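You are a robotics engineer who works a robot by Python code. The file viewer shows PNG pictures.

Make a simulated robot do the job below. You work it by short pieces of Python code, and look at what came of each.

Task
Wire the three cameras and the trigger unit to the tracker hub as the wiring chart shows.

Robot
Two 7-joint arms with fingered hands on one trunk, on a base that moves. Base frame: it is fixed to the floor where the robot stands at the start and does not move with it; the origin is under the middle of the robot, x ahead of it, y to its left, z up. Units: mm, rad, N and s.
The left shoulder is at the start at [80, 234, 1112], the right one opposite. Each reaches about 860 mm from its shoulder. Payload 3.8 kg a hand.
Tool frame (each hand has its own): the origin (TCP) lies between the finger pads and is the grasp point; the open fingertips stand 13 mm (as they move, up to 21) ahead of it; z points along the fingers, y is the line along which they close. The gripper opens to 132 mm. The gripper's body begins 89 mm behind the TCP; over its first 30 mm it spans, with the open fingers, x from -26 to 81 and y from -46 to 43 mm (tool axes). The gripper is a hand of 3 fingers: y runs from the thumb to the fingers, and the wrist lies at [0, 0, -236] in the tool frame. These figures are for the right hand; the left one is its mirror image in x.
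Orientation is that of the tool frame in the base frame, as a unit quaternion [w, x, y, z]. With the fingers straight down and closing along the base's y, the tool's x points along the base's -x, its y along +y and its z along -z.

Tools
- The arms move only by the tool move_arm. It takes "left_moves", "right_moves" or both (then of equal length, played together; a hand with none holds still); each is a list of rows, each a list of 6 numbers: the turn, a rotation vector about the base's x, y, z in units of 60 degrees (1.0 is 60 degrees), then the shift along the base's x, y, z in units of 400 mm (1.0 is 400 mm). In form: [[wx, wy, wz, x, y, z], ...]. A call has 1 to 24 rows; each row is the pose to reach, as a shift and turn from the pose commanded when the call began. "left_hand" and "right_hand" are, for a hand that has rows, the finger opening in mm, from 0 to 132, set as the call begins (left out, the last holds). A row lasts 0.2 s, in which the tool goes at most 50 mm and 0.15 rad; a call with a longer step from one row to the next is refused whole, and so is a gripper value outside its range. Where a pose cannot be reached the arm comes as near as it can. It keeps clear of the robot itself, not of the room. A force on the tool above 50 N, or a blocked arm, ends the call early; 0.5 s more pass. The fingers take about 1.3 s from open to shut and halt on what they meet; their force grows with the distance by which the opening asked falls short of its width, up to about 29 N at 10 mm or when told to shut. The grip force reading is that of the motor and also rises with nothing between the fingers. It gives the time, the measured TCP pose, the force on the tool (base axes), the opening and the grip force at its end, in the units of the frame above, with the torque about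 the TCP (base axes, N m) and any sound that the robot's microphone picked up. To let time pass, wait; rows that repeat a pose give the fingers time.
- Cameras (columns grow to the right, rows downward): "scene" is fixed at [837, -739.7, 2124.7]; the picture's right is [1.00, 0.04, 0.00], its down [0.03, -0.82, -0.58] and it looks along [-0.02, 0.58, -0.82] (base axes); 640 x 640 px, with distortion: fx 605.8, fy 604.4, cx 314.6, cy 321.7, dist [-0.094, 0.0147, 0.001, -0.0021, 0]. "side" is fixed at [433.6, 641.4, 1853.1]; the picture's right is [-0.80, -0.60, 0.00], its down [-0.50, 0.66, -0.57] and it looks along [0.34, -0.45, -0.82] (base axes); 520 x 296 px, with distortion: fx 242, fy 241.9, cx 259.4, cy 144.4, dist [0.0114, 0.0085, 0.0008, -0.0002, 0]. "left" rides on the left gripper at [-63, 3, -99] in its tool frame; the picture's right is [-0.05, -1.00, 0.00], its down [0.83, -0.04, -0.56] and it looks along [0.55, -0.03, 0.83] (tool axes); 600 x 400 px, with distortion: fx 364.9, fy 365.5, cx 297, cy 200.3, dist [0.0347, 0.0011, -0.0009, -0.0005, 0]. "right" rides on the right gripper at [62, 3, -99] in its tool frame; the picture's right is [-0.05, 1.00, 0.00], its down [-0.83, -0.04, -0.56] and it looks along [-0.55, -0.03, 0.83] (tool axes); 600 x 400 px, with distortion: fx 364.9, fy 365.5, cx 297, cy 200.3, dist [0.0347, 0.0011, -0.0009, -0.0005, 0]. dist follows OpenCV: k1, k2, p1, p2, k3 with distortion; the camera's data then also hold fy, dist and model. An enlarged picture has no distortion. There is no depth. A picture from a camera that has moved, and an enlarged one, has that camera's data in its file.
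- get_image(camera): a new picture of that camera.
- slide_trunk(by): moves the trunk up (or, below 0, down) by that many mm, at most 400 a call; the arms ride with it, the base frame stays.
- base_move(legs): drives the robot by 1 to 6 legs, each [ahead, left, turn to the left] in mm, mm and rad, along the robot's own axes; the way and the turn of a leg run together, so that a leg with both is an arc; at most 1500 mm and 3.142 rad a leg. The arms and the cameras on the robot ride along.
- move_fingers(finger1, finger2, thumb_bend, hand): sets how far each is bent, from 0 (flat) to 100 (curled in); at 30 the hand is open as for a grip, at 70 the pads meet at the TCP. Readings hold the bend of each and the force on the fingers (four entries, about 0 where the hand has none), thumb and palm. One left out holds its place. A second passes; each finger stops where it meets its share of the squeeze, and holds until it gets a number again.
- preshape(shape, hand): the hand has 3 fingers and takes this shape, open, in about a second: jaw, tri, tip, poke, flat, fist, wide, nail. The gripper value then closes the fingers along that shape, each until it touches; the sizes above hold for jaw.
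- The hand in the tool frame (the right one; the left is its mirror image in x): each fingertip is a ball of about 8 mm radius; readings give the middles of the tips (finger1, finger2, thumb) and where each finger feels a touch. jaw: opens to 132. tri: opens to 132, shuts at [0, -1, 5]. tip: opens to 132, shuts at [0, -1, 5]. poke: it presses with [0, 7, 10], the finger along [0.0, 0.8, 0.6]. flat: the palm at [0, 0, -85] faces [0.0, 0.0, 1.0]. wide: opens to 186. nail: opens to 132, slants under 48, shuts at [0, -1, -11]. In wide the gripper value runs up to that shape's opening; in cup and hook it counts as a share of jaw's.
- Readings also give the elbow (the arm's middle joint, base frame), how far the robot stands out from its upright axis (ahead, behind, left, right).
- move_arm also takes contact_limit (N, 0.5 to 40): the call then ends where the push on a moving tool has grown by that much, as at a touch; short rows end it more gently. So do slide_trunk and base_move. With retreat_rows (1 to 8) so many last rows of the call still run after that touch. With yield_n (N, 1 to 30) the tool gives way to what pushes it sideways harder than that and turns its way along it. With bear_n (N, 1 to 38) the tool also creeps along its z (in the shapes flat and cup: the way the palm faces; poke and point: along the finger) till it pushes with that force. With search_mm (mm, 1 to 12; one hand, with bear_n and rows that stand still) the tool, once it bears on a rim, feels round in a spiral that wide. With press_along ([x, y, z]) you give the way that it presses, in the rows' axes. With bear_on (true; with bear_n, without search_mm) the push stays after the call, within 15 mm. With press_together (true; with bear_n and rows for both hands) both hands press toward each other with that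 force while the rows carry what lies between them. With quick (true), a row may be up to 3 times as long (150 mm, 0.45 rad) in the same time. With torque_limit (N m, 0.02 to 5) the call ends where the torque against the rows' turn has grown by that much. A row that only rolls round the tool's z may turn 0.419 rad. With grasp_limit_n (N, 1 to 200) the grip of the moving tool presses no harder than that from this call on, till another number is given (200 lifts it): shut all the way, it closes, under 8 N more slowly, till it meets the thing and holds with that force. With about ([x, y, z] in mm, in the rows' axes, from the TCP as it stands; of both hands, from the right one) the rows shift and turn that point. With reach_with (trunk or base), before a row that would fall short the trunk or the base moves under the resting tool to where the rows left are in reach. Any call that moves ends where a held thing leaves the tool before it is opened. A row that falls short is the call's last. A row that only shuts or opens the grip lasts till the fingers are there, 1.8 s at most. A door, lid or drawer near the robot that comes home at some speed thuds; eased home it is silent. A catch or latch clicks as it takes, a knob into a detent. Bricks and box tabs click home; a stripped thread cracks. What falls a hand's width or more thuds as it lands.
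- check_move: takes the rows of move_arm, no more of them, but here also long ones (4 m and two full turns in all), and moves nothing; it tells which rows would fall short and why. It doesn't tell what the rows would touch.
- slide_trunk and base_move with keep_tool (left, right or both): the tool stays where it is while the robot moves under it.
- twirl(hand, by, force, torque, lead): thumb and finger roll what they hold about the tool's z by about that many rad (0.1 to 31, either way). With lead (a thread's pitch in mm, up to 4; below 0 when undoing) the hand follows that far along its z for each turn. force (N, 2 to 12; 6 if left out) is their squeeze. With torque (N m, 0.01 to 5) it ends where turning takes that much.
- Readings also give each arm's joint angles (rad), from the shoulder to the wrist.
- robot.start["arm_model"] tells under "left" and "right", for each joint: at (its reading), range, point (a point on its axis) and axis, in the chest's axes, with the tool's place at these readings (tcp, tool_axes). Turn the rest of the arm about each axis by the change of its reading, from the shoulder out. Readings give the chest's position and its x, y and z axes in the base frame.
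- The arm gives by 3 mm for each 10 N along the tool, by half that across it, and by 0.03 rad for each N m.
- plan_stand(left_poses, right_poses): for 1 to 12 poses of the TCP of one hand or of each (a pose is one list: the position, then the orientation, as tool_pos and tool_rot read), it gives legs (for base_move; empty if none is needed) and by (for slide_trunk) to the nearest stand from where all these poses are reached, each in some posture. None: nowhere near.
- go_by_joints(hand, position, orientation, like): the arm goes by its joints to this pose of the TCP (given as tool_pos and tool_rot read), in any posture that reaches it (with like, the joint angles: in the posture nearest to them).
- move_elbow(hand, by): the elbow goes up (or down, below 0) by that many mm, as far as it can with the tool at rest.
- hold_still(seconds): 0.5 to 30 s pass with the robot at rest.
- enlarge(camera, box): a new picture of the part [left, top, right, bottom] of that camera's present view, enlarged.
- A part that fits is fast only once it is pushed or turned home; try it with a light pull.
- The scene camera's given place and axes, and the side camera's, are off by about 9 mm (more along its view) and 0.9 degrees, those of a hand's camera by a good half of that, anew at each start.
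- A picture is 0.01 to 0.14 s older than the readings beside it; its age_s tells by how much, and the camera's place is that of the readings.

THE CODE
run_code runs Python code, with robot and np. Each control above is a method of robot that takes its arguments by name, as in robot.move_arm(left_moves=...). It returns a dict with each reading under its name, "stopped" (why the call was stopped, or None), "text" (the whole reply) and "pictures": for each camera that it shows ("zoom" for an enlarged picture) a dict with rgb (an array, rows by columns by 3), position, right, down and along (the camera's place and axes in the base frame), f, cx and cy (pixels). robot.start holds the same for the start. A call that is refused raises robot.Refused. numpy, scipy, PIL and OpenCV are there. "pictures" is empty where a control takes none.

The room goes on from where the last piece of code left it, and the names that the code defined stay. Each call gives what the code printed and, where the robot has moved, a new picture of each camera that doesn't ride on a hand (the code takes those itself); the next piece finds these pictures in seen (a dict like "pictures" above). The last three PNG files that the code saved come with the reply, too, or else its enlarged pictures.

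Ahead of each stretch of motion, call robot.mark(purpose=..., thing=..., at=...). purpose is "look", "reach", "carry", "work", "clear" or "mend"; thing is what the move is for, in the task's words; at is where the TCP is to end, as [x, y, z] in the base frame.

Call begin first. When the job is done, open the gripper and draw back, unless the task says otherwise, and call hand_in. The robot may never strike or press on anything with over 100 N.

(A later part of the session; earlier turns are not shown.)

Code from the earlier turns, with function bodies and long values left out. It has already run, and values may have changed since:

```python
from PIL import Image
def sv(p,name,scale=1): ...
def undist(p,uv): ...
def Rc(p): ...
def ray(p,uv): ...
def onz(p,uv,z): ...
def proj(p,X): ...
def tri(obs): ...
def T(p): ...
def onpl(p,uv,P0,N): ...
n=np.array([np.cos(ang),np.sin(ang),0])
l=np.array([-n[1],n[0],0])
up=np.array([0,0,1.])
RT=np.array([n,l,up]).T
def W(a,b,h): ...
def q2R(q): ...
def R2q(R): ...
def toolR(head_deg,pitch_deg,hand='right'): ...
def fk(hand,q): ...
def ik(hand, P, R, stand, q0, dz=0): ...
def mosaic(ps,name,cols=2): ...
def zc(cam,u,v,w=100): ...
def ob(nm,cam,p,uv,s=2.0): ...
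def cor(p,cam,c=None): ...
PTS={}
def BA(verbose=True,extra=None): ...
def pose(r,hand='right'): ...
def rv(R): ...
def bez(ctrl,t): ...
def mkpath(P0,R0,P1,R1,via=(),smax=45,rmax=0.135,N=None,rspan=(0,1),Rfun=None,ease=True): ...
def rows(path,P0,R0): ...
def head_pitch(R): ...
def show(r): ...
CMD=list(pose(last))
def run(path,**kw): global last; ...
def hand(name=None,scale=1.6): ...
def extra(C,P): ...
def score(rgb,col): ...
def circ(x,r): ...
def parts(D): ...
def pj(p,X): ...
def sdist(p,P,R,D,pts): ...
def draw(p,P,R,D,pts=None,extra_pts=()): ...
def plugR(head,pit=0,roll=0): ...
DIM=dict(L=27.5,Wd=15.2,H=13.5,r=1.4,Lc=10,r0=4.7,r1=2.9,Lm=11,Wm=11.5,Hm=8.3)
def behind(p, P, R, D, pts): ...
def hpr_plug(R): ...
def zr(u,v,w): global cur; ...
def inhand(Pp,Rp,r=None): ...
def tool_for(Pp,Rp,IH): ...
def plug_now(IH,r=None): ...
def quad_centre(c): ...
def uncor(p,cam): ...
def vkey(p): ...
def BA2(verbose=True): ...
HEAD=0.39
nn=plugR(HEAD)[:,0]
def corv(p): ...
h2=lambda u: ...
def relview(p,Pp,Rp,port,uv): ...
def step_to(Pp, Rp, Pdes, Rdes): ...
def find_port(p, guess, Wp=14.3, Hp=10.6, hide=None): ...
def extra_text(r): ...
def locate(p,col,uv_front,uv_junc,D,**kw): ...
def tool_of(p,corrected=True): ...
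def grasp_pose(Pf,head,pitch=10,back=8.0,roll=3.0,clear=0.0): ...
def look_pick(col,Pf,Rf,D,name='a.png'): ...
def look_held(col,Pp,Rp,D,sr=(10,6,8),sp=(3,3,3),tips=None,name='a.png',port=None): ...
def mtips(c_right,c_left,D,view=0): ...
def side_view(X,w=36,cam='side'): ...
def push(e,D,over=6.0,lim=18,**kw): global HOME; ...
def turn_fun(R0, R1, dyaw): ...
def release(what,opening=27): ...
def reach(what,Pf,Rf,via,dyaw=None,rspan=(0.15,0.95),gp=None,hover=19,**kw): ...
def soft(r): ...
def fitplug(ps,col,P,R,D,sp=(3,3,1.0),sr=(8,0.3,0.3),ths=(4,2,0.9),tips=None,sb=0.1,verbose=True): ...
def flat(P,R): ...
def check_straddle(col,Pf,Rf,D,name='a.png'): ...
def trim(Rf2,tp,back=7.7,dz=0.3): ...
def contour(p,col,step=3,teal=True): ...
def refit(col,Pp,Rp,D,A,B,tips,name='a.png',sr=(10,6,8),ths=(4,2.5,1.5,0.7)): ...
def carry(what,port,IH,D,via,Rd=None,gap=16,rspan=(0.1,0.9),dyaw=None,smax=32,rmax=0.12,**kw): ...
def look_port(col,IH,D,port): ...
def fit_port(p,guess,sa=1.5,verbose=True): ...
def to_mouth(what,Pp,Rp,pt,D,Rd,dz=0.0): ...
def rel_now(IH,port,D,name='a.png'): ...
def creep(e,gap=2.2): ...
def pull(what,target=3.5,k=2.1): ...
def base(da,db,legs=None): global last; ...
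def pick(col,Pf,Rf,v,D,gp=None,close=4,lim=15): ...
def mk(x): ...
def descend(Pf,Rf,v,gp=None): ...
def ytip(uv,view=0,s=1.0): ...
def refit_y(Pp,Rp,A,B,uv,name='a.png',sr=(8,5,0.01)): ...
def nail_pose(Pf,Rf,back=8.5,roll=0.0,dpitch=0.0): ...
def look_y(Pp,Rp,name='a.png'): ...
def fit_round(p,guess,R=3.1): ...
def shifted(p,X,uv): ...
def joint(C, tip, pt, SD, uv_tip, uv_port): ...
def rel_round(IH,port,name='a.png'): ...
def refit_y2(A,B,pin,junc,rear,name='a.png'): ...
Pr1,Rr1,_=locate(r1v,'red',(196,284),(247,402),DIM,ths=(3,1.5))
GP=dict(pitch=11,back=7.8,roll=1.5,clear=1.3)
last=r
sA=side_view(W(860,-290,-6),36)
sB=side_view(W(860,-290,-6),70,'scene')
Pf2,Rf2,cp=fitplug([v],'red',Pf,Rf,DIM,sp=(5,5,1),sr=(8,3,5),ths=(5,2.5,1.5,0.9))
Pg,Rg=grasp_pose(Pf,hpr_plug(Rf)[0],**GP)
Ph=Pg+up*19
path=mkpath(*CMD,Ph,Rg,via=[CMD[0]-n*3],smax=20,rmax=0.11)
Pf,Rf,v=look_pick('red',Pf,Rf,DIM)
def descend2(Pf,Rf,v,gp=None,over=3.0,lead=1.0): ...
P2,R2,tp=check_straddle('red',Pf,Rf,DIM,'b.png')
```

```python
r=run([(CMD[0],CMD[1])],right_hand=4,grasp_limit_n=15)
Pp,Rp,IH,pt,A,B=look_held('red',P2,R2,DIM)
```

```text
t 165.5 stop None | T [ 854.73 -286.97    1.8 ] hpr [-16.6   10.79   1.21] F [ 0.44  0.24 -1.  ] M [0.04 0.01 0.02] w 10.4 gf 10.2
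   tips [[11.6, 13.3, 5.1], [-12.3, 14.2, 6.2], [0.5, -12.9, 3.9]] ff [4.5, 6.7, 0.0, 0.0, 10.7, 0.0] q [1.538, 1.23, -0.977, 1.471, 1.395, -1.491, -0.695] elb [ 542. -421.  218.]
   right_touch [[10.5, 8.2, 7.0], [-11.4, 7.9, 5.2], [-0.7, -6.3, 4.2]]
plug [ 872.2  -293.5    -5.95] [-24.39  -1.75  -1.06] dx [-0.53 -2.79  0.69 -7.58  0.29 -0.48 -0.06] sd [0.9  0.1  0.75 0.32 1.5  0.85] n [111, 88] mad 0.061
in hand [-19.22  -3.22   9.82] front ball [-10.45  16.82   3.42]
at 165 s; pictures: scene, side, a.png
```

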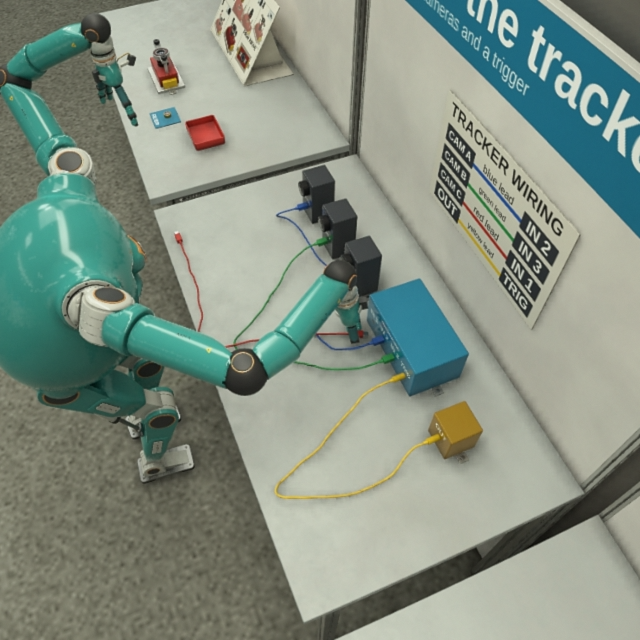

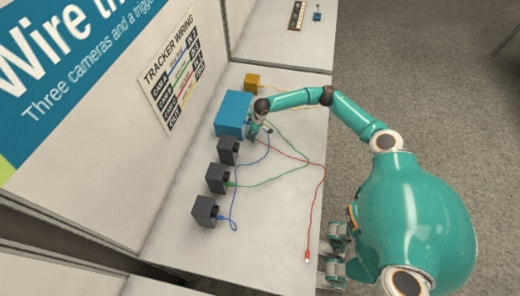

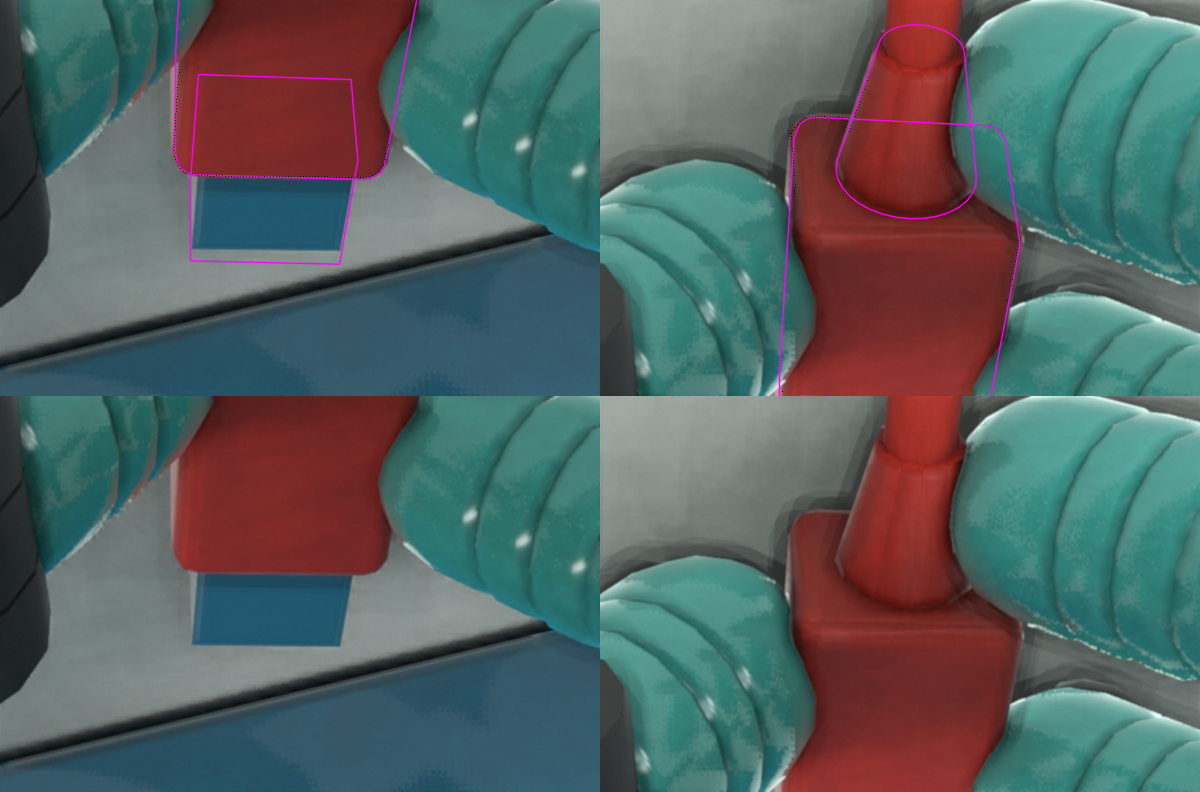

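```python
Pp,Rp,IH=refit('red',Pp,Rp,DIM,A,B,mtips((193,248),(340,249),DIM),name='b.png')
port=PTS['IN1']; Rd=plugR(HEAD,0.5,0)
Pt1,Rt1=tool_for(port-nn*14-Rd[:,0]*DIM['Lm'],Rd,IH); print(T(Pt1),head_pitch(Rt1))
path=mkpath(*CMD,Pt1,Rt1,via=[CMD[0]+up*25-n*2],smax=10,rmax=0.075,rspan=(0.15,1.0))
print(len(path),[T(p).round().tolist() for p,_ in path]); print(robot.check_move(right_moves=rows(path,*CMD))['text'])
```

```text
plug [ 873.37 -293.92   -7.21] [-24.48  -1.38  -1.94] dx [ 1.28  0.13 -1.22 -0.1  -0.37 -0.88  0.05] sd [0.58 0.07 0.51 0.13 0.52 0.41] n [111, 89] mad 0.041
in hand [-20.2   -3.32  11.29] front ball [-11.72  16.6    4.98]
[ 851.26 -292.94   37.43] (np.float64(8.482303078244861), np.float64(12.929277317577927), np.float64(3.0300348532159704))
8 [[854.0, -287.0, 6.0], [854.0, -287.0, 13.0], [853.0, -288.0, 19.0], [853.0, -289.0, 24.0], [852.0, -290.0, 29.0], [852.0, -291.0, 33.0], [851.0, -292.0, 36.0], [851.0, -293.0, 37.0]]
every row is in reach
right fingertips at the last pose, as now bent (base frame): [[879.0, 92.0, 905.0], [898.0, 106.0, 910.0], [903.0, 76.0, 908.0]]
at 165 s; pictures: scene, side, b.png
```

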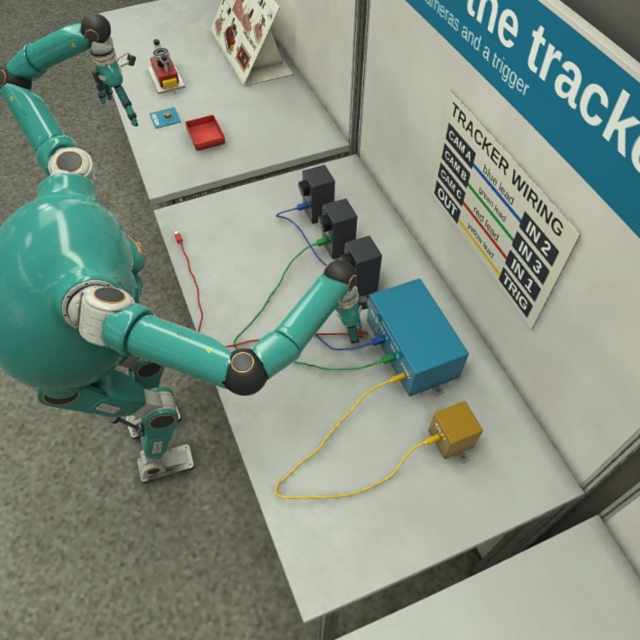

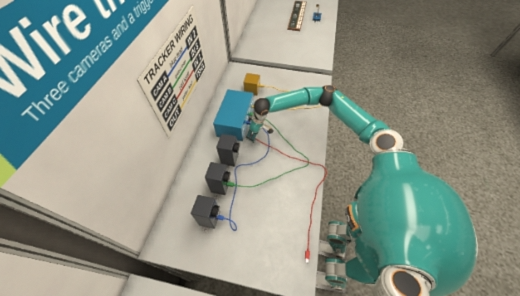

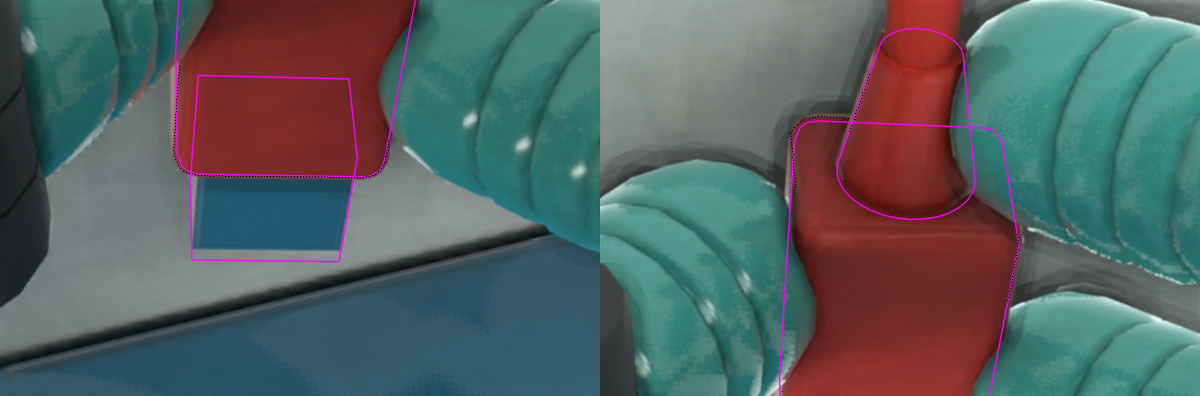

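```python
robot.mark(purpose='carry',thing='red plug to IN 1',at=[float(x) for x in tool_for(port,Rd,IH)[0]])
r=run(path+[path[-1]])
if not r['stopped']:
    Pp,Rp,pt,A,B=look_port('red',IH,DIM,port)
```

```text
t 167.4 stop None | T [ 850.03 -294.39   36.5 ] hpr [ 8.51 12.72  2.83] F [-0.12 -0.5   0.  ] M [ 0.   -0.01  0.  ] w 10.5 gf 10.7
   tips [[11.6, 13.3, 5.1], [-12.3, 14.2, 6.2], [0.5, -12.9, 3.9]] ff [3.9, 6.0, 0.1, 0.0, 9.8, 0.1] q [1.525, 1.307, -0.902, 1.477, 1.517, -1.471, -1.194] elb [ 531. -433.  229.]
   right_touch [[9.3, 6.9, 5.8], [-11.2, 8.3, 5.3], [-1.1, -6.4, 4.0]]
plug [ 869.27 -291.14   30.7 ] [ 1.32 -1.23  1.54] dx [-1.78 -0.12  1.65  0.67  1.58  1.67 -0.04] sd [0.84 0.12 0.72 0.38 1.55 1.  ] n [68, 90] mad 0.166
port match [94.97  1.35 -0.05] tip rel port [-18.4    0.34  -0.4 ]
at 167 s; pictures: scene, side, a.png
```

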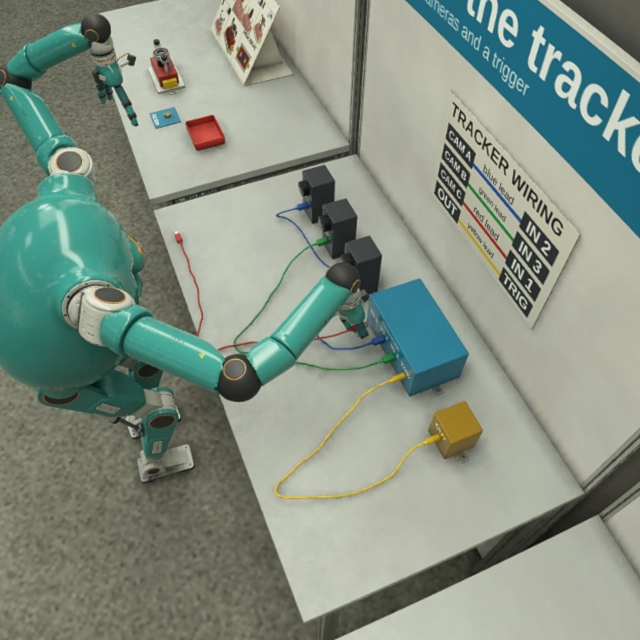

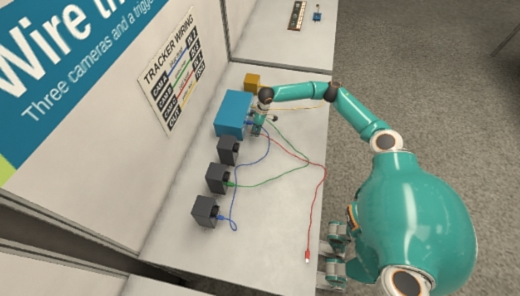

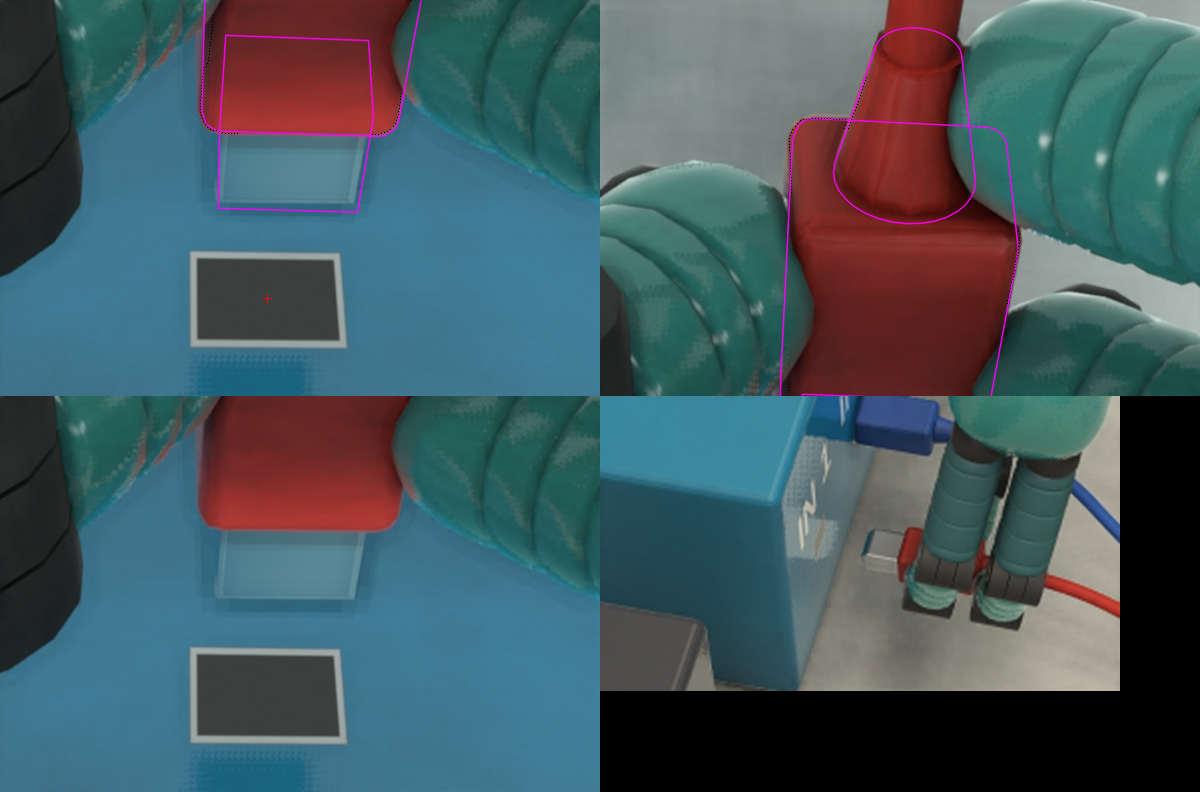

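```python
pt=fit_port(A,port)
Pp,Rp,IH=refit('red',Pp,Rp,DIM,A,B,mtips((216,202),(354.5,203.5),DIM),name='b.png')
print((Pp+Rp[:,0]*DIM['Lm']-pt)@plugR(HEAD))
im=Image.fromarray(np.asarray(A['rgb']).astype(np.uint8)).crop((180,110,400,230)).resize((1100,600),Image.BICUBIC); im.save('c.png')
```

```text
port n 56 shift from map [-0.98  1.25  0.64] sd [0.18 0.02 0.12]
plug [ 870.29 -291.28   30.01] [ 0.45  0.81 -0.4 ] dx [ 1.04 -0.18 -0.66 -0.81 -2.06 -1.92  0.01] sd [0.6  0.06 0.51 0.14 0.57 0.46] n [57, 88] mad 0.067
in hand [-19.64  -3.42  10.19] front ball [-10.99  16.8    4.19]
[-16.4    0.1   -1.33]
at 167 s; pictures: b.png, c.png
```

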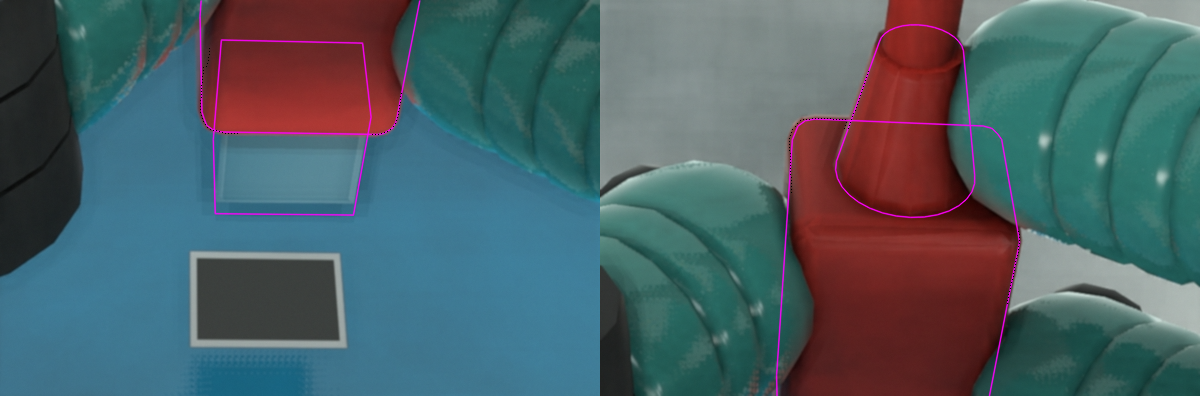

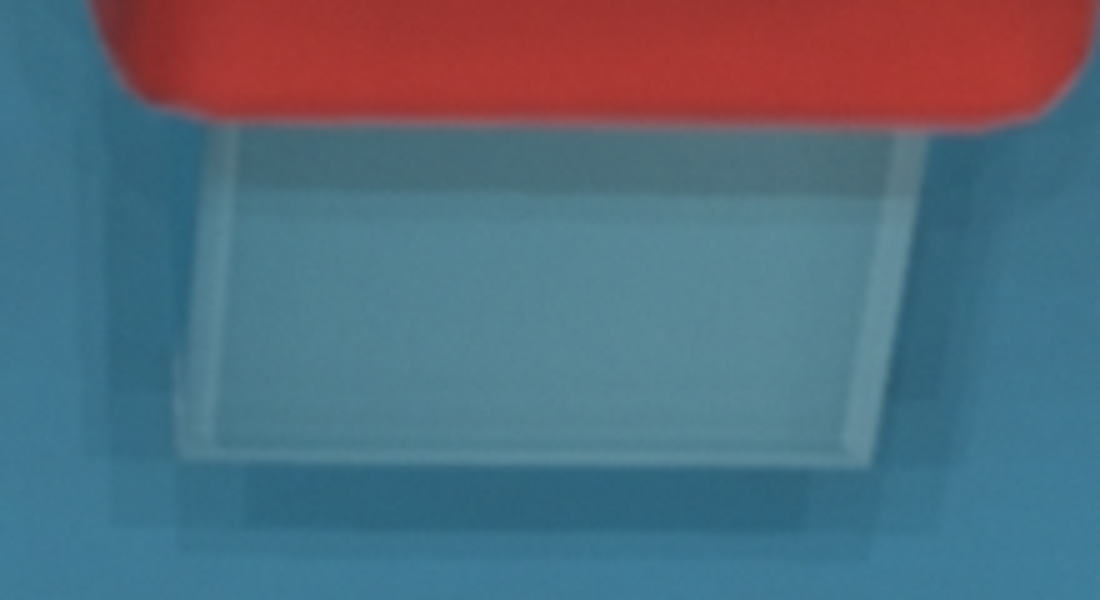

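```python
r=to_mouth('red plug into IN 1',Pp,Rp,pt,DIM,Rd)
e,Pp,Rp=rel_now(IH,port,DIM)
```

```text
t 168.6 stop None | T [ 862.26 -292.39   38.1 ] hpr [ 8.7  12.7   3.54] F [ 0.02 -0.45 -0.2 ] M [ 0.03 -0.    0.02] w 10.5 gf 10.3
   tips [[11.6, 13.3, 5.1], [-12.3, 14.2, 6.2], [0.5, -12.9, 3.9]] ff [3.9, 6.0, 0.0, 0.1, 9.9, 0.1] q [1.55, 1.267, -0.904, 1.401, 1.515, -1.484, -1.229] elb [ 542. -425.  229.]
   right_touch [[10.2, 7.3, 5.7], [-11.7, 7.9, 5.4], [-1.5, -7.2, 3.6]]
port n 38 shift from map [-0.76  0.74  0.03] sd [0.23 0.02 0.17]
tip rel port [-4.22  0.58  0.61] plug hpr [0.36 0.61 0.16]
at 169 s; pictures: scene, side, a.png
```

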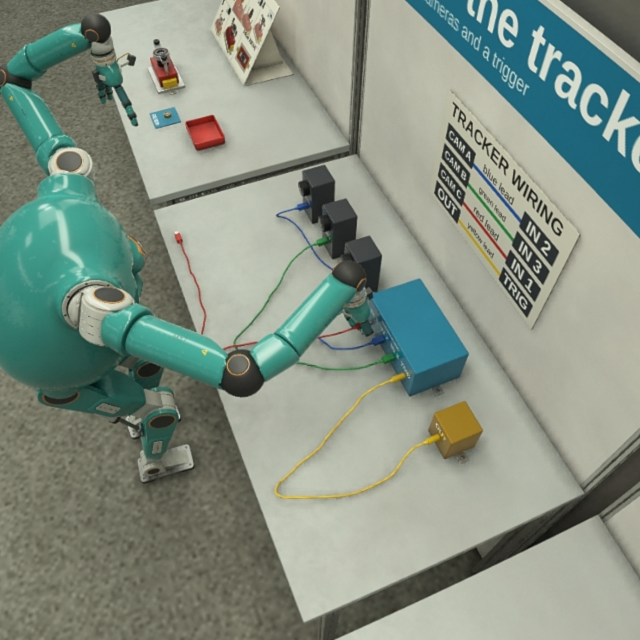

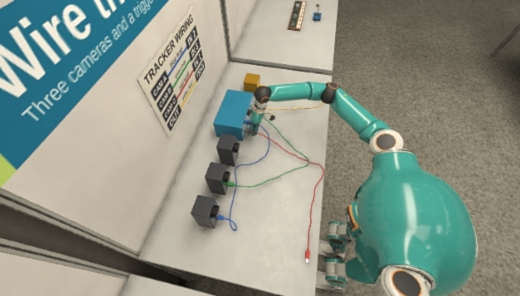

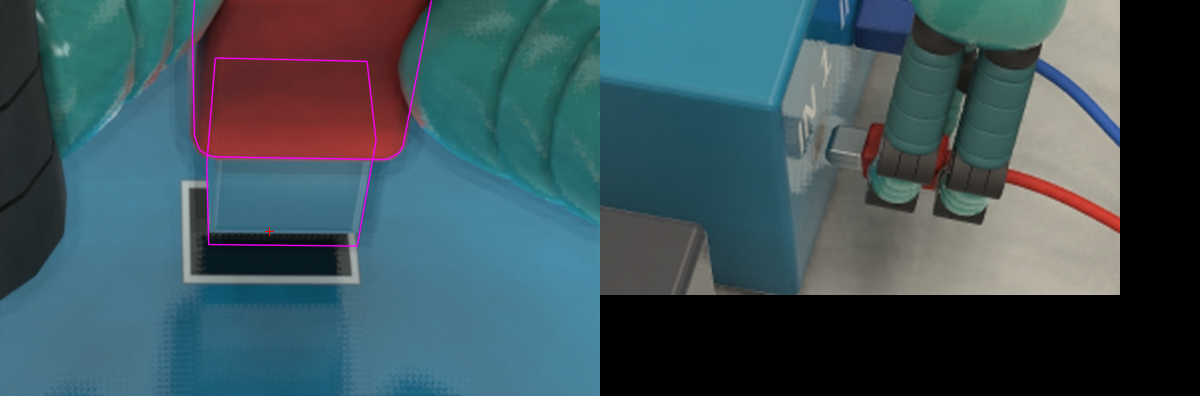

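```python
r=push(e*np.array([1,.8,.6]),DIM)
mosaic([zr(292,232,120),side_view(port-n*15)],'a.png')
Pt,Rt=pose(last); print((Pt+Rt@IH[0]-port)@plugR(HEAD))
```

```text
t 170.7 stop None | T [ 879.97 -294.54   37.2 ] hpr [ 8.79 11.98  3.51] F [-14.51   0.25   0.5 ] M [-0.04  0.08  0.06] w 10.6 gf 15.0
   tips [[12.0, 13.2, 4.5], [-11.7, 13.5, 5.6], [0.2, -12.7, 3.4]] ff [9.6, 8.6, 0.1, 0.0, 14.8, 0.1] q [1.587, 1.201, -0.915, 1.276, 1.497, -1.504, -1.292] elb [ 555. -409.  226.]
   right_touch [[9.1, 8.4, 5.3], [-11.4, 7.8, 5.2], [-1.1, -5.4, 3.4]]
   heard snap
['heard: snap']
[ 1.26 -1.9   0.22]
at 171 s; pictures: scene, side, a.png
```

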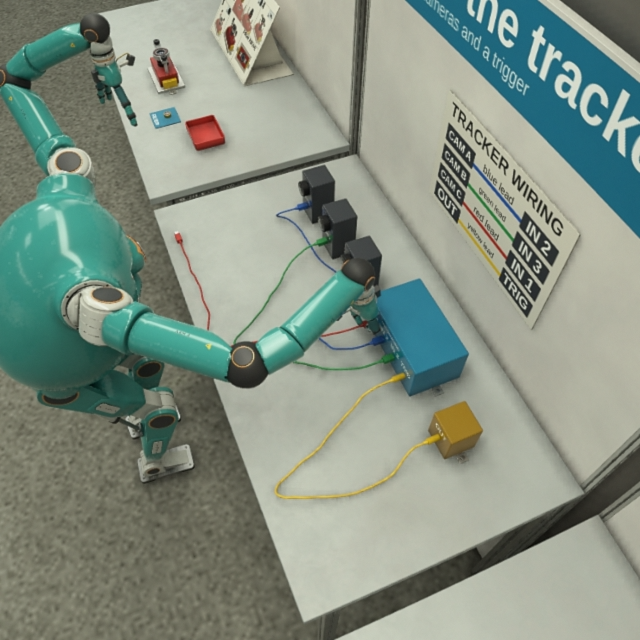

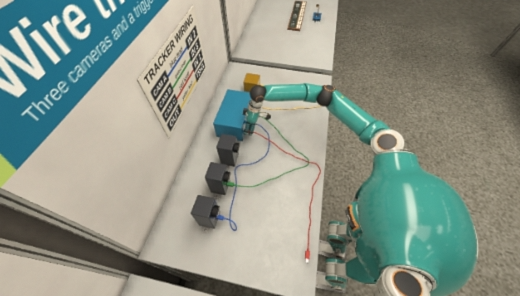

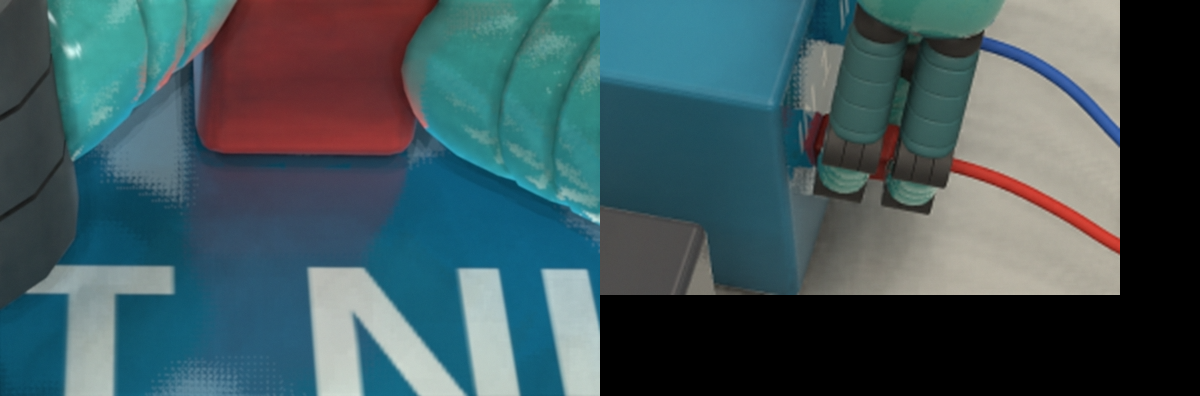

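```python
r=pull('red plug in IN 1',k=1.85)
s1=side_view(Pr1,30); s2=side_view(Pr1,60,'scene')
mosaic([zr(292,232,120),side_view(port-n*15),draw(s1,Pr1,Rr1,DIM),draw(s2,Pr1,Rr1,DIM)],'a.png')
```

```text
t 171.6 stop None | T [ 878.21 -294.07   38.8 ] hpr [ 8.58 12.78  3.41] F [ 4.97 -0.18 -2.8 ] M [ 0.   -0.01  0.01] w 10.6 gf 15.2
   tips [[12.0, 13.2, 4.5], [-11.7, 13.5, 5.6], [-0.5, -13.2, 3.4]] ff [5.1, 8.3, 0.0, 0.0, 14.3, 0.0] q [1.574, 1.222, -0.906, 1.318, 1.497, -1.492, -1.269] elb [ 552. -415.  226.]
   right_touch [[10.5, 7.6, 5.6], [-10.6, 8.4, 4.4], [-1.0, -7.0, 3.3]]
back 9.732677276302335 [] mean [ 4.26 -0.11 -2.09]
at 172 s; pictures: scene, side, a.png
```

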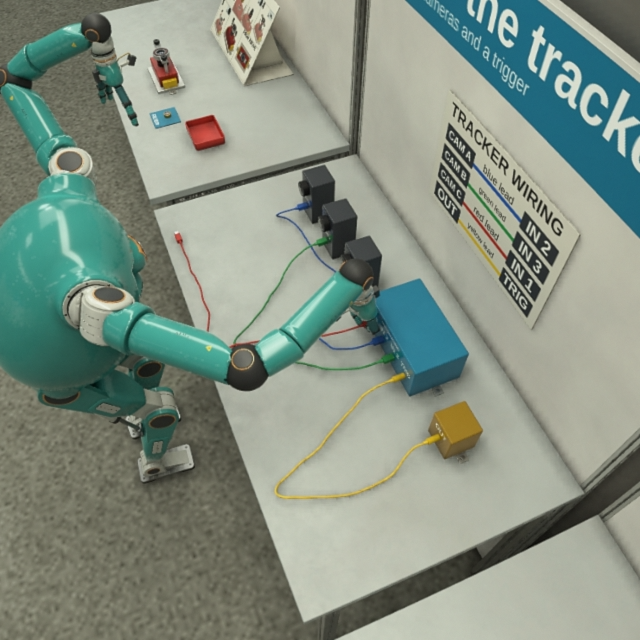

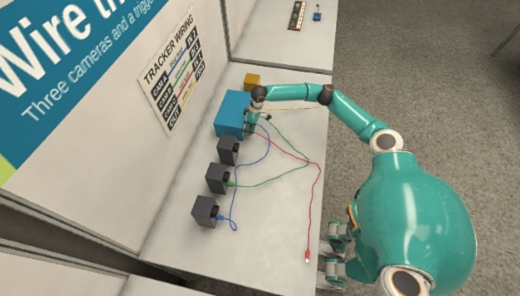

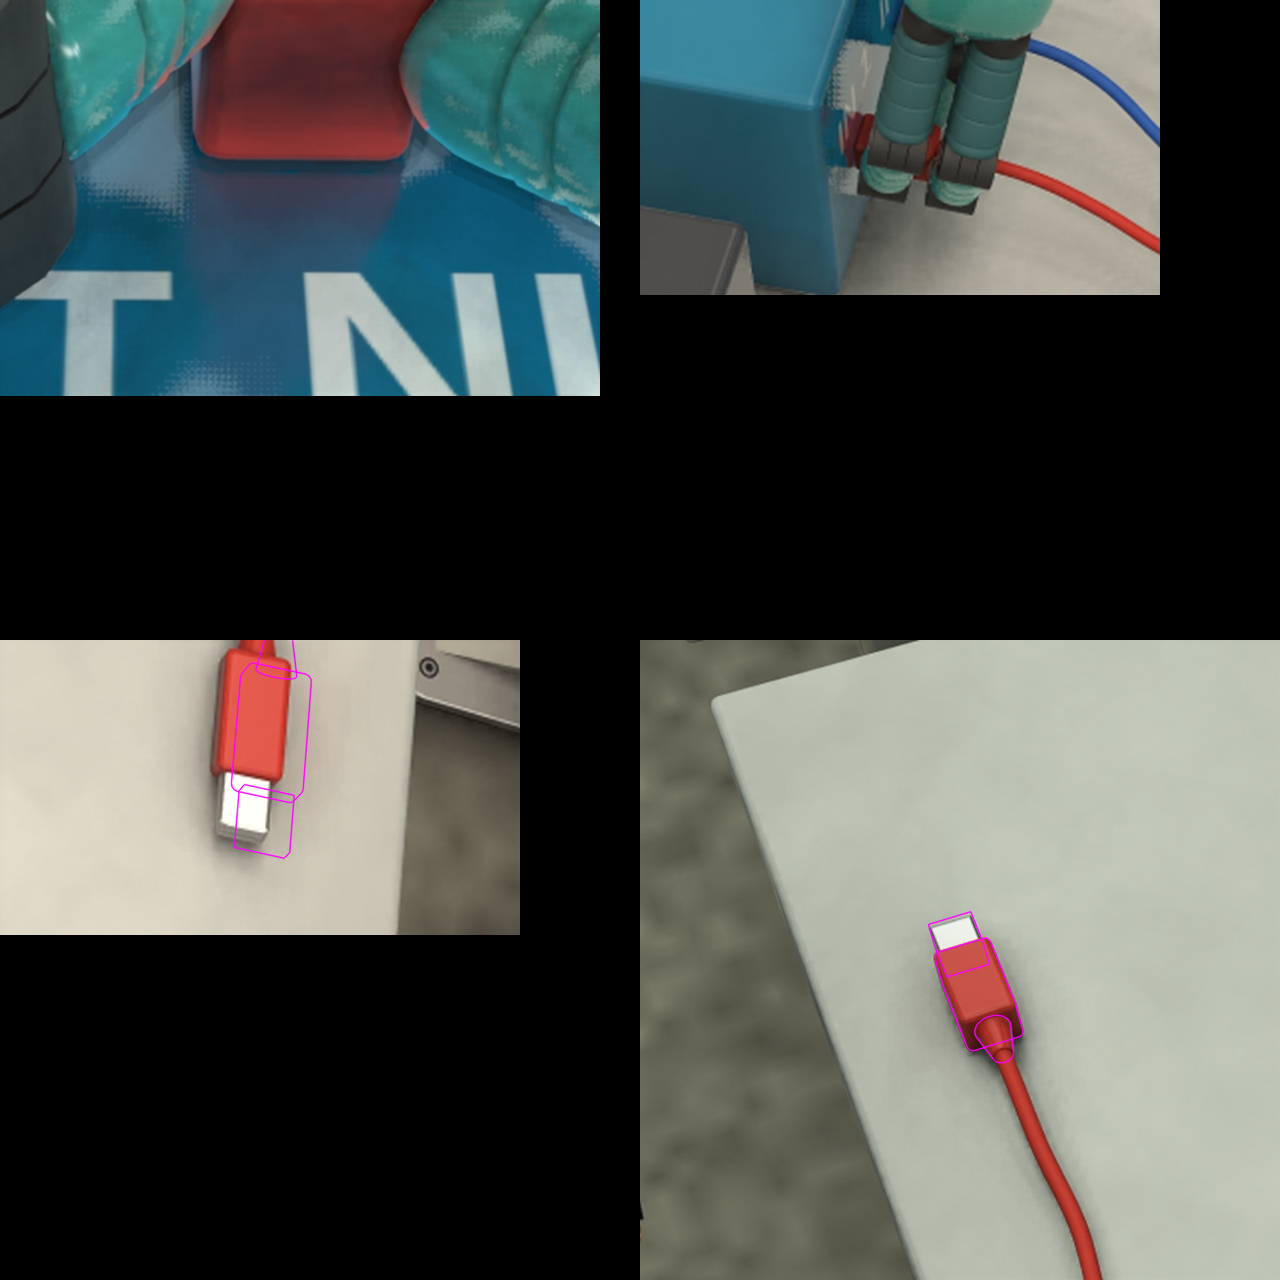

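```python
Pa,Ra,_=fitplug([s2],'red',Pr1,Rr1,DIM,sp=(4,4,0.3),sr=(8,0.3,0.3))
Pb,Rb,_=fitplug([s1],'red',Pr1+n*4-l*3,Rr1,DIM,sp=(4,4,0.3),sr=(8,0.3,0.3))
Pf,Rf=flat((Pa+Pb)/2,Ra)
Pg,Rg=grasp_pose(Pf,hpr_plug(Rf)[0],**GP); Ph=Pg+up*22
c0=(CMD[0]+nn*1.0,CMD[1])
via=[c0[0]-n*80+up*25,W(640,-120,120)]
path=mkpath(*c0,Ph,Rg,via=via+[Ph+up*80],smax=42,rspan=(0.15,0.95),Rfun=turn_fun(c0[1],Rg,hpr_plug(Rf)[0]-head_pitch(c0[1])[0]))
print(len(path),[T(p).round().tolist() for p,_ in path])
print(robot.check_move(right_moves=rows(path,*CMD))['text'])
print({k:v for k,v in last.items() if k.startswith('left_tool') or 'chest' in k or 'stand' in k or 'base' in k})
```

```text
plug [526.65 212.31  -6.5 ] [91.11  0.1  -0.18] dx [ 0.06 -0.05 -0.   -0.07 -0.05 -0.11 -0.05] sd [0.32 0.1  0.3  0.32 0.29 0.28] n [94] mad 0.1
plug [531.26 208.88  -6.53] [91.43  0.01  0.07] dx [-0.38 -0.65 -0.03  0.26  0.04  0.14 -0.31] sd [0.12 0.1  0.3  0.36 0.3  0.29] n [109] mad 0.074
17 [[860.0, -291.0, 44.0], [824.0, -273.0, 55.0], [793.0, -248.0, 65.0], [764.0, -220.0, 72.0], [737.0, -189.0, 79.0], [712.0, -156.0, 84.0], [688.0, -122.0, 88.0], [666.0, -87.0, 90.0], [644.0, -52.0, 91.0], [624.0, -16.0, 91.0], [605.0, 21.0, 90.0], [586.0, 58.0, 86.0], [569.0, 95.0, 81.0], [552.0, 132.0, 71.0], [539.0, 166.0, 57.0], [531.0, 186.0, 37.0], [529.0, 190.0, 24.0]]
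every row is in reach
right fingertips at the last pose, as now bent (base frame): [[395.0, 376.0, 893.0], [384.0, 397.0, 896.0], [413.0, 398.0, 895.0]]
{'left_tool_pos': [242.5, 634.4, 1128.9], 'left_tool_rot': [0.0, -0.38, 0.925, 0.002], 'stands out': [658.0, 280.0, 603.0, 531.0], 'chest position': [229.7, 158.1, 1102.4], 'chest axes': [[0.8336, 0.3799, -0.4009], [-0.4146, 0.91, 0.0001], [0.3649, 0.1661, 0.9161]]}
at 172 s; pictures: scene, side
```

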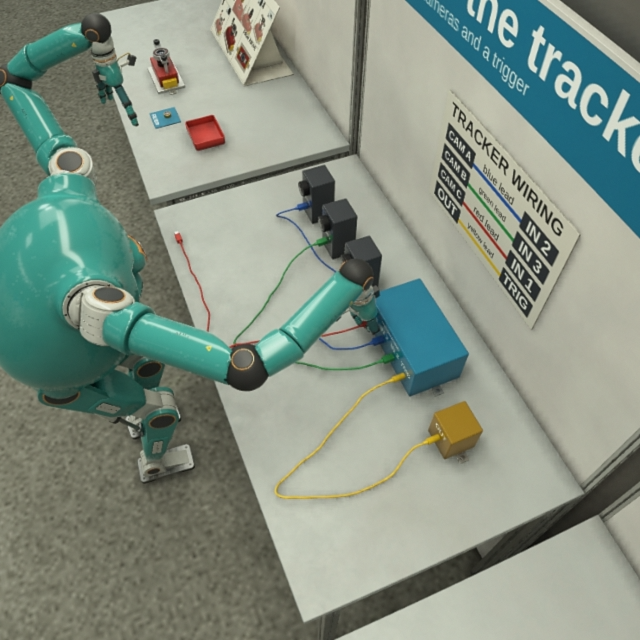

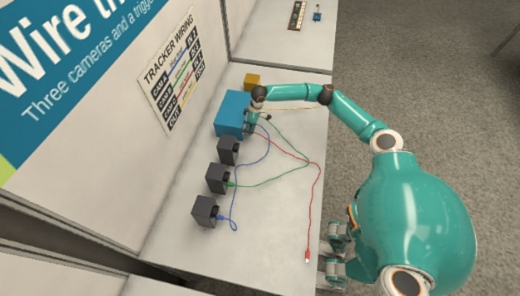

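```python
r=release('red plug in IN 1',opening=27)
via=[CMD[0]-n*100+up*35,W(640,-120,120)]
r=reach('free red plug',Pf,Rf,via,gp=GP,hover=21)
if r is not None and not r['stopped']:
    Pf,Rf,v=look_pick('red',Pf,Rf,DIM)
```

```text
t 173.4 stop None | T [ 877.08 -293.66   37.2 ] hpr [ 8.58 12.78  3.41] F [ 0.69 -0.65 -0.2 ] M [ 0.01  0.   -0.01] w 27.8 gf 0.0
   tips [[11.8, 21.0, 5.3], [-12.5, 22.2, 4.4], [0.5, -23.1, 4.6]] ff [0.1, 0.0, 0.1, 0.0, 0.0, 0.1] q [1.569, 1.225, -0.904, 1.323, 1.497, -1.491, -1.267] elb [ 549. -416.  227.]
17 grasp [529.38 189.87   1.55] [array([ 860., -291.,   45.]), array([ 823., -277.,   57.]), array([ 790., -253.,   67.]), array([ 761., -225.,   75.]), array([ 733., -194.,   82.]), array([ 708., -161.,   87.])]
t 177.2 stop None | T [527.19 190.7   18.9 ] hpr [91.03 10.93  1.6 ] F [-0.02  0.67  0.4 ] M [0.01 0.02 0.02] w 27.8 gf 0.1
   tips [[11.8, 21.0, 5.3], [-12.5, 22.2, 4.4], [0.5, -23.1, 4.6]] ff [0.1, 0.1, 0.1, 0.1, 0.0, 0.0] q [1.899, 0.314, -1.159, 1.962, 1.473, -1.55, -1.127] elb [ 640. -131.  205.]
plug [530.83 210.48  -6.59] [91.17 -0.99 -0.28] dx [-0.15 -1.87 -0.09  0.06  0.99 -0.28  0.02] sd [0.36 0.09 0.43 0.22 0.79 0.58] n [205] mad 0.076
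at 177 s; pictures: scene, side, a.png
```

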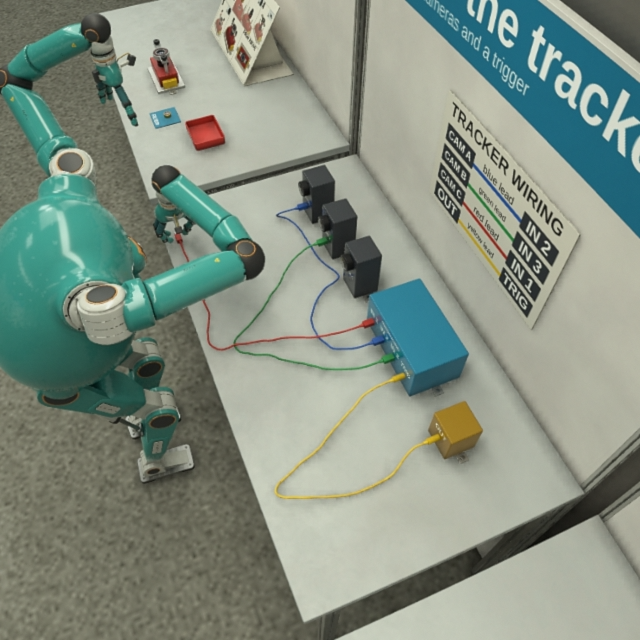

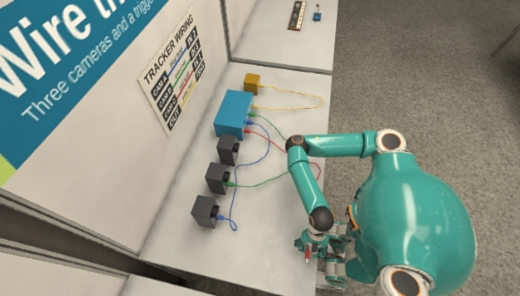

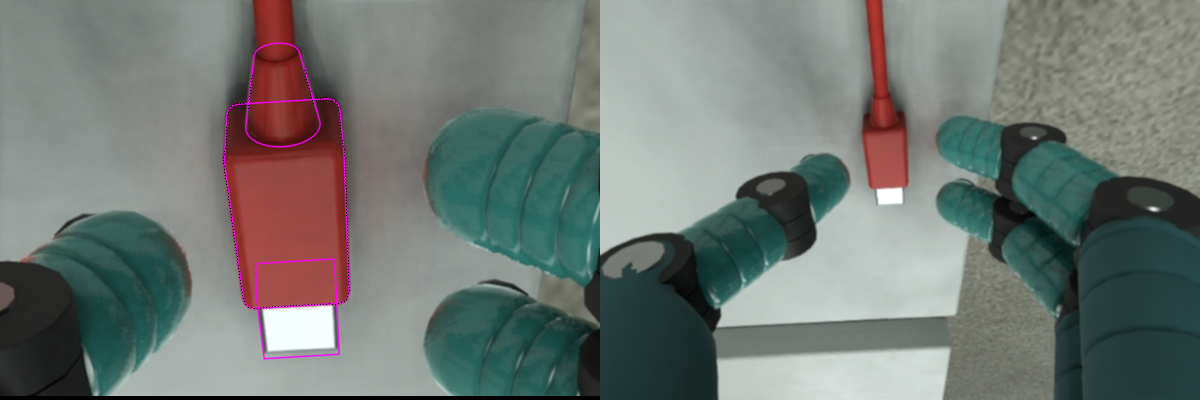

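```python
Pf,Rf=flat(Pf,Rf)
r=descend2(Pf,Rf,v,over=4.0,lead=0.8)
P2,R2,tp=check_straddle('red',Pf,Rf,DIM,'b.png')
```

```text
shift [3.66 0.73 0.  ] 16.800155304367536
t 179.1 stop None | T [531.38 191.2    0.  ] hpr [90.97 11.09  1.57] F [0.14 1.03 0.7 ] M [ 0.    0.03 -0.04] w 27.8 gf 0.0
   tips [[11.8, 21.0, 5.3], [-12.5, 22.2, 4.4], [0.5, -23.1, 4.6]] ff [0.3, 0.1, 0.0, 0.1, 0.0, 0.0] q [1.869, 0.314, -1.19, 1.951, 1.435, -1.527, -1.147] elb [ 640. -137.  190.]
plug [529.93 211.5   -6.61] [91.33 -0.71  0.06] dx [ 1.03  0.88 -0.11  0.16  0.71  0.06 -0.02] sd [0.49 0.09 0.5  0.22 0.74 0.54] n [220] mad 0.066
tips in plug frame [[-30.9, 21.5, 0.3], [-7.3, 21.2, 4.8], [-19.7, -23.7, 2.8]] centre -1.1844363664247997
at 179 s; pictures: scene, side, b.png
```

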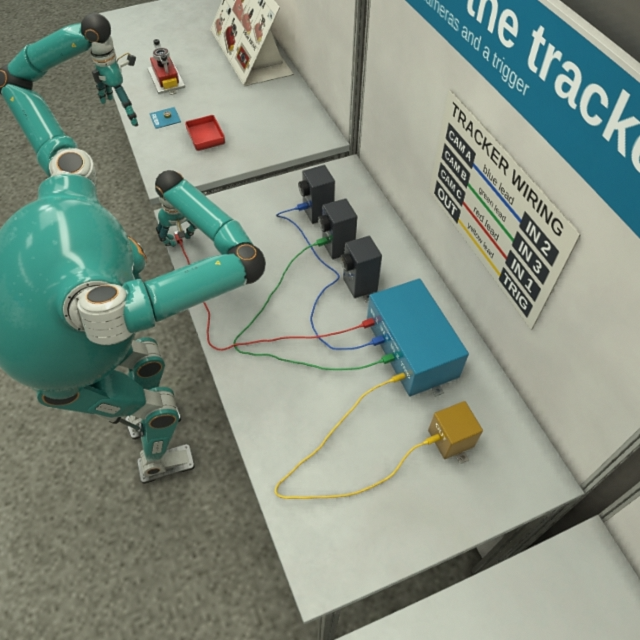

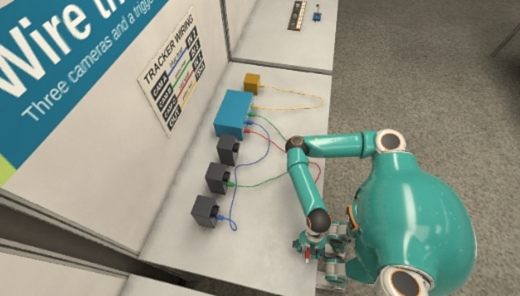

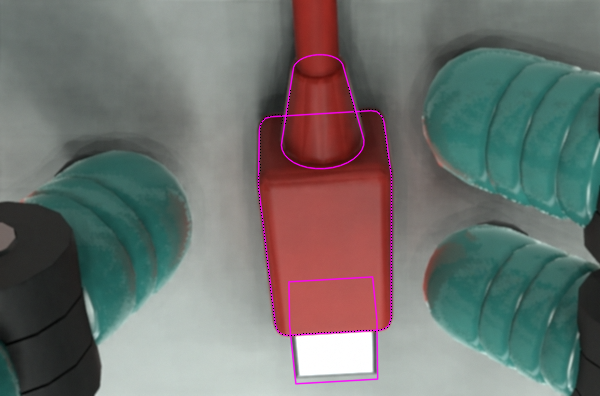

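```python
vv=zr(290,170,220); print(T(tool_of(vv)[0]), T(CMD[0]), cur.get('right_finger forces'), cur.get('right_touch'))
r=run([(CMD[0],CMD[1])],right_hand=4,grasp_limit_n=15)
Pp,Rp,IH,pt,A,B=look_held('red',P2,R2,DIM)
```

```text
[531.21 191.28   0.61] [533.04 190.6    1.75] [0.3, 0.1, 0.0, 0.1, 0.0, 0.0] None
t 180.6 stop None | T [531.51 191.25  -0.1 ] hpr [90.97 11.09  1.57] F [-0.27 -0.1   0.3 ] M [0.02 0.   0.  ] w 10.9 gf 10.9
   tips [[12.2, 11.8, 4.7], [-11.3, 13.8, 4.6], [0.3, -14.0, 3.8]] ff [4.5, 5.5, 0.0, 0.0, 9.7, 0.1] q [1.869, 0.314, -1.19, 1.951, 1.435, -1.527, -1.147] elb [ 640. -137.  190.]
   right_touch [[7.1, 9.4, 5.9], [-10.9, 7.9, 4.8], [-1.2, -7.1, 3.9]]
plug [533.77 210.81  -5.2 ] [83.72 -0.89 -0.05] dx [-0.79 -3.82  1.41 -7.6   0.17 -0.02 -0.04] sd [0.88 0.1  0.75 0.34 1.72 0.9 ] n [124, 107] mad 0.042
in hand [-18.11  -3.04   9.19] front ball [-8.99 16.96  2.96]
at 181 s; pictures: scene, side, a.png
```

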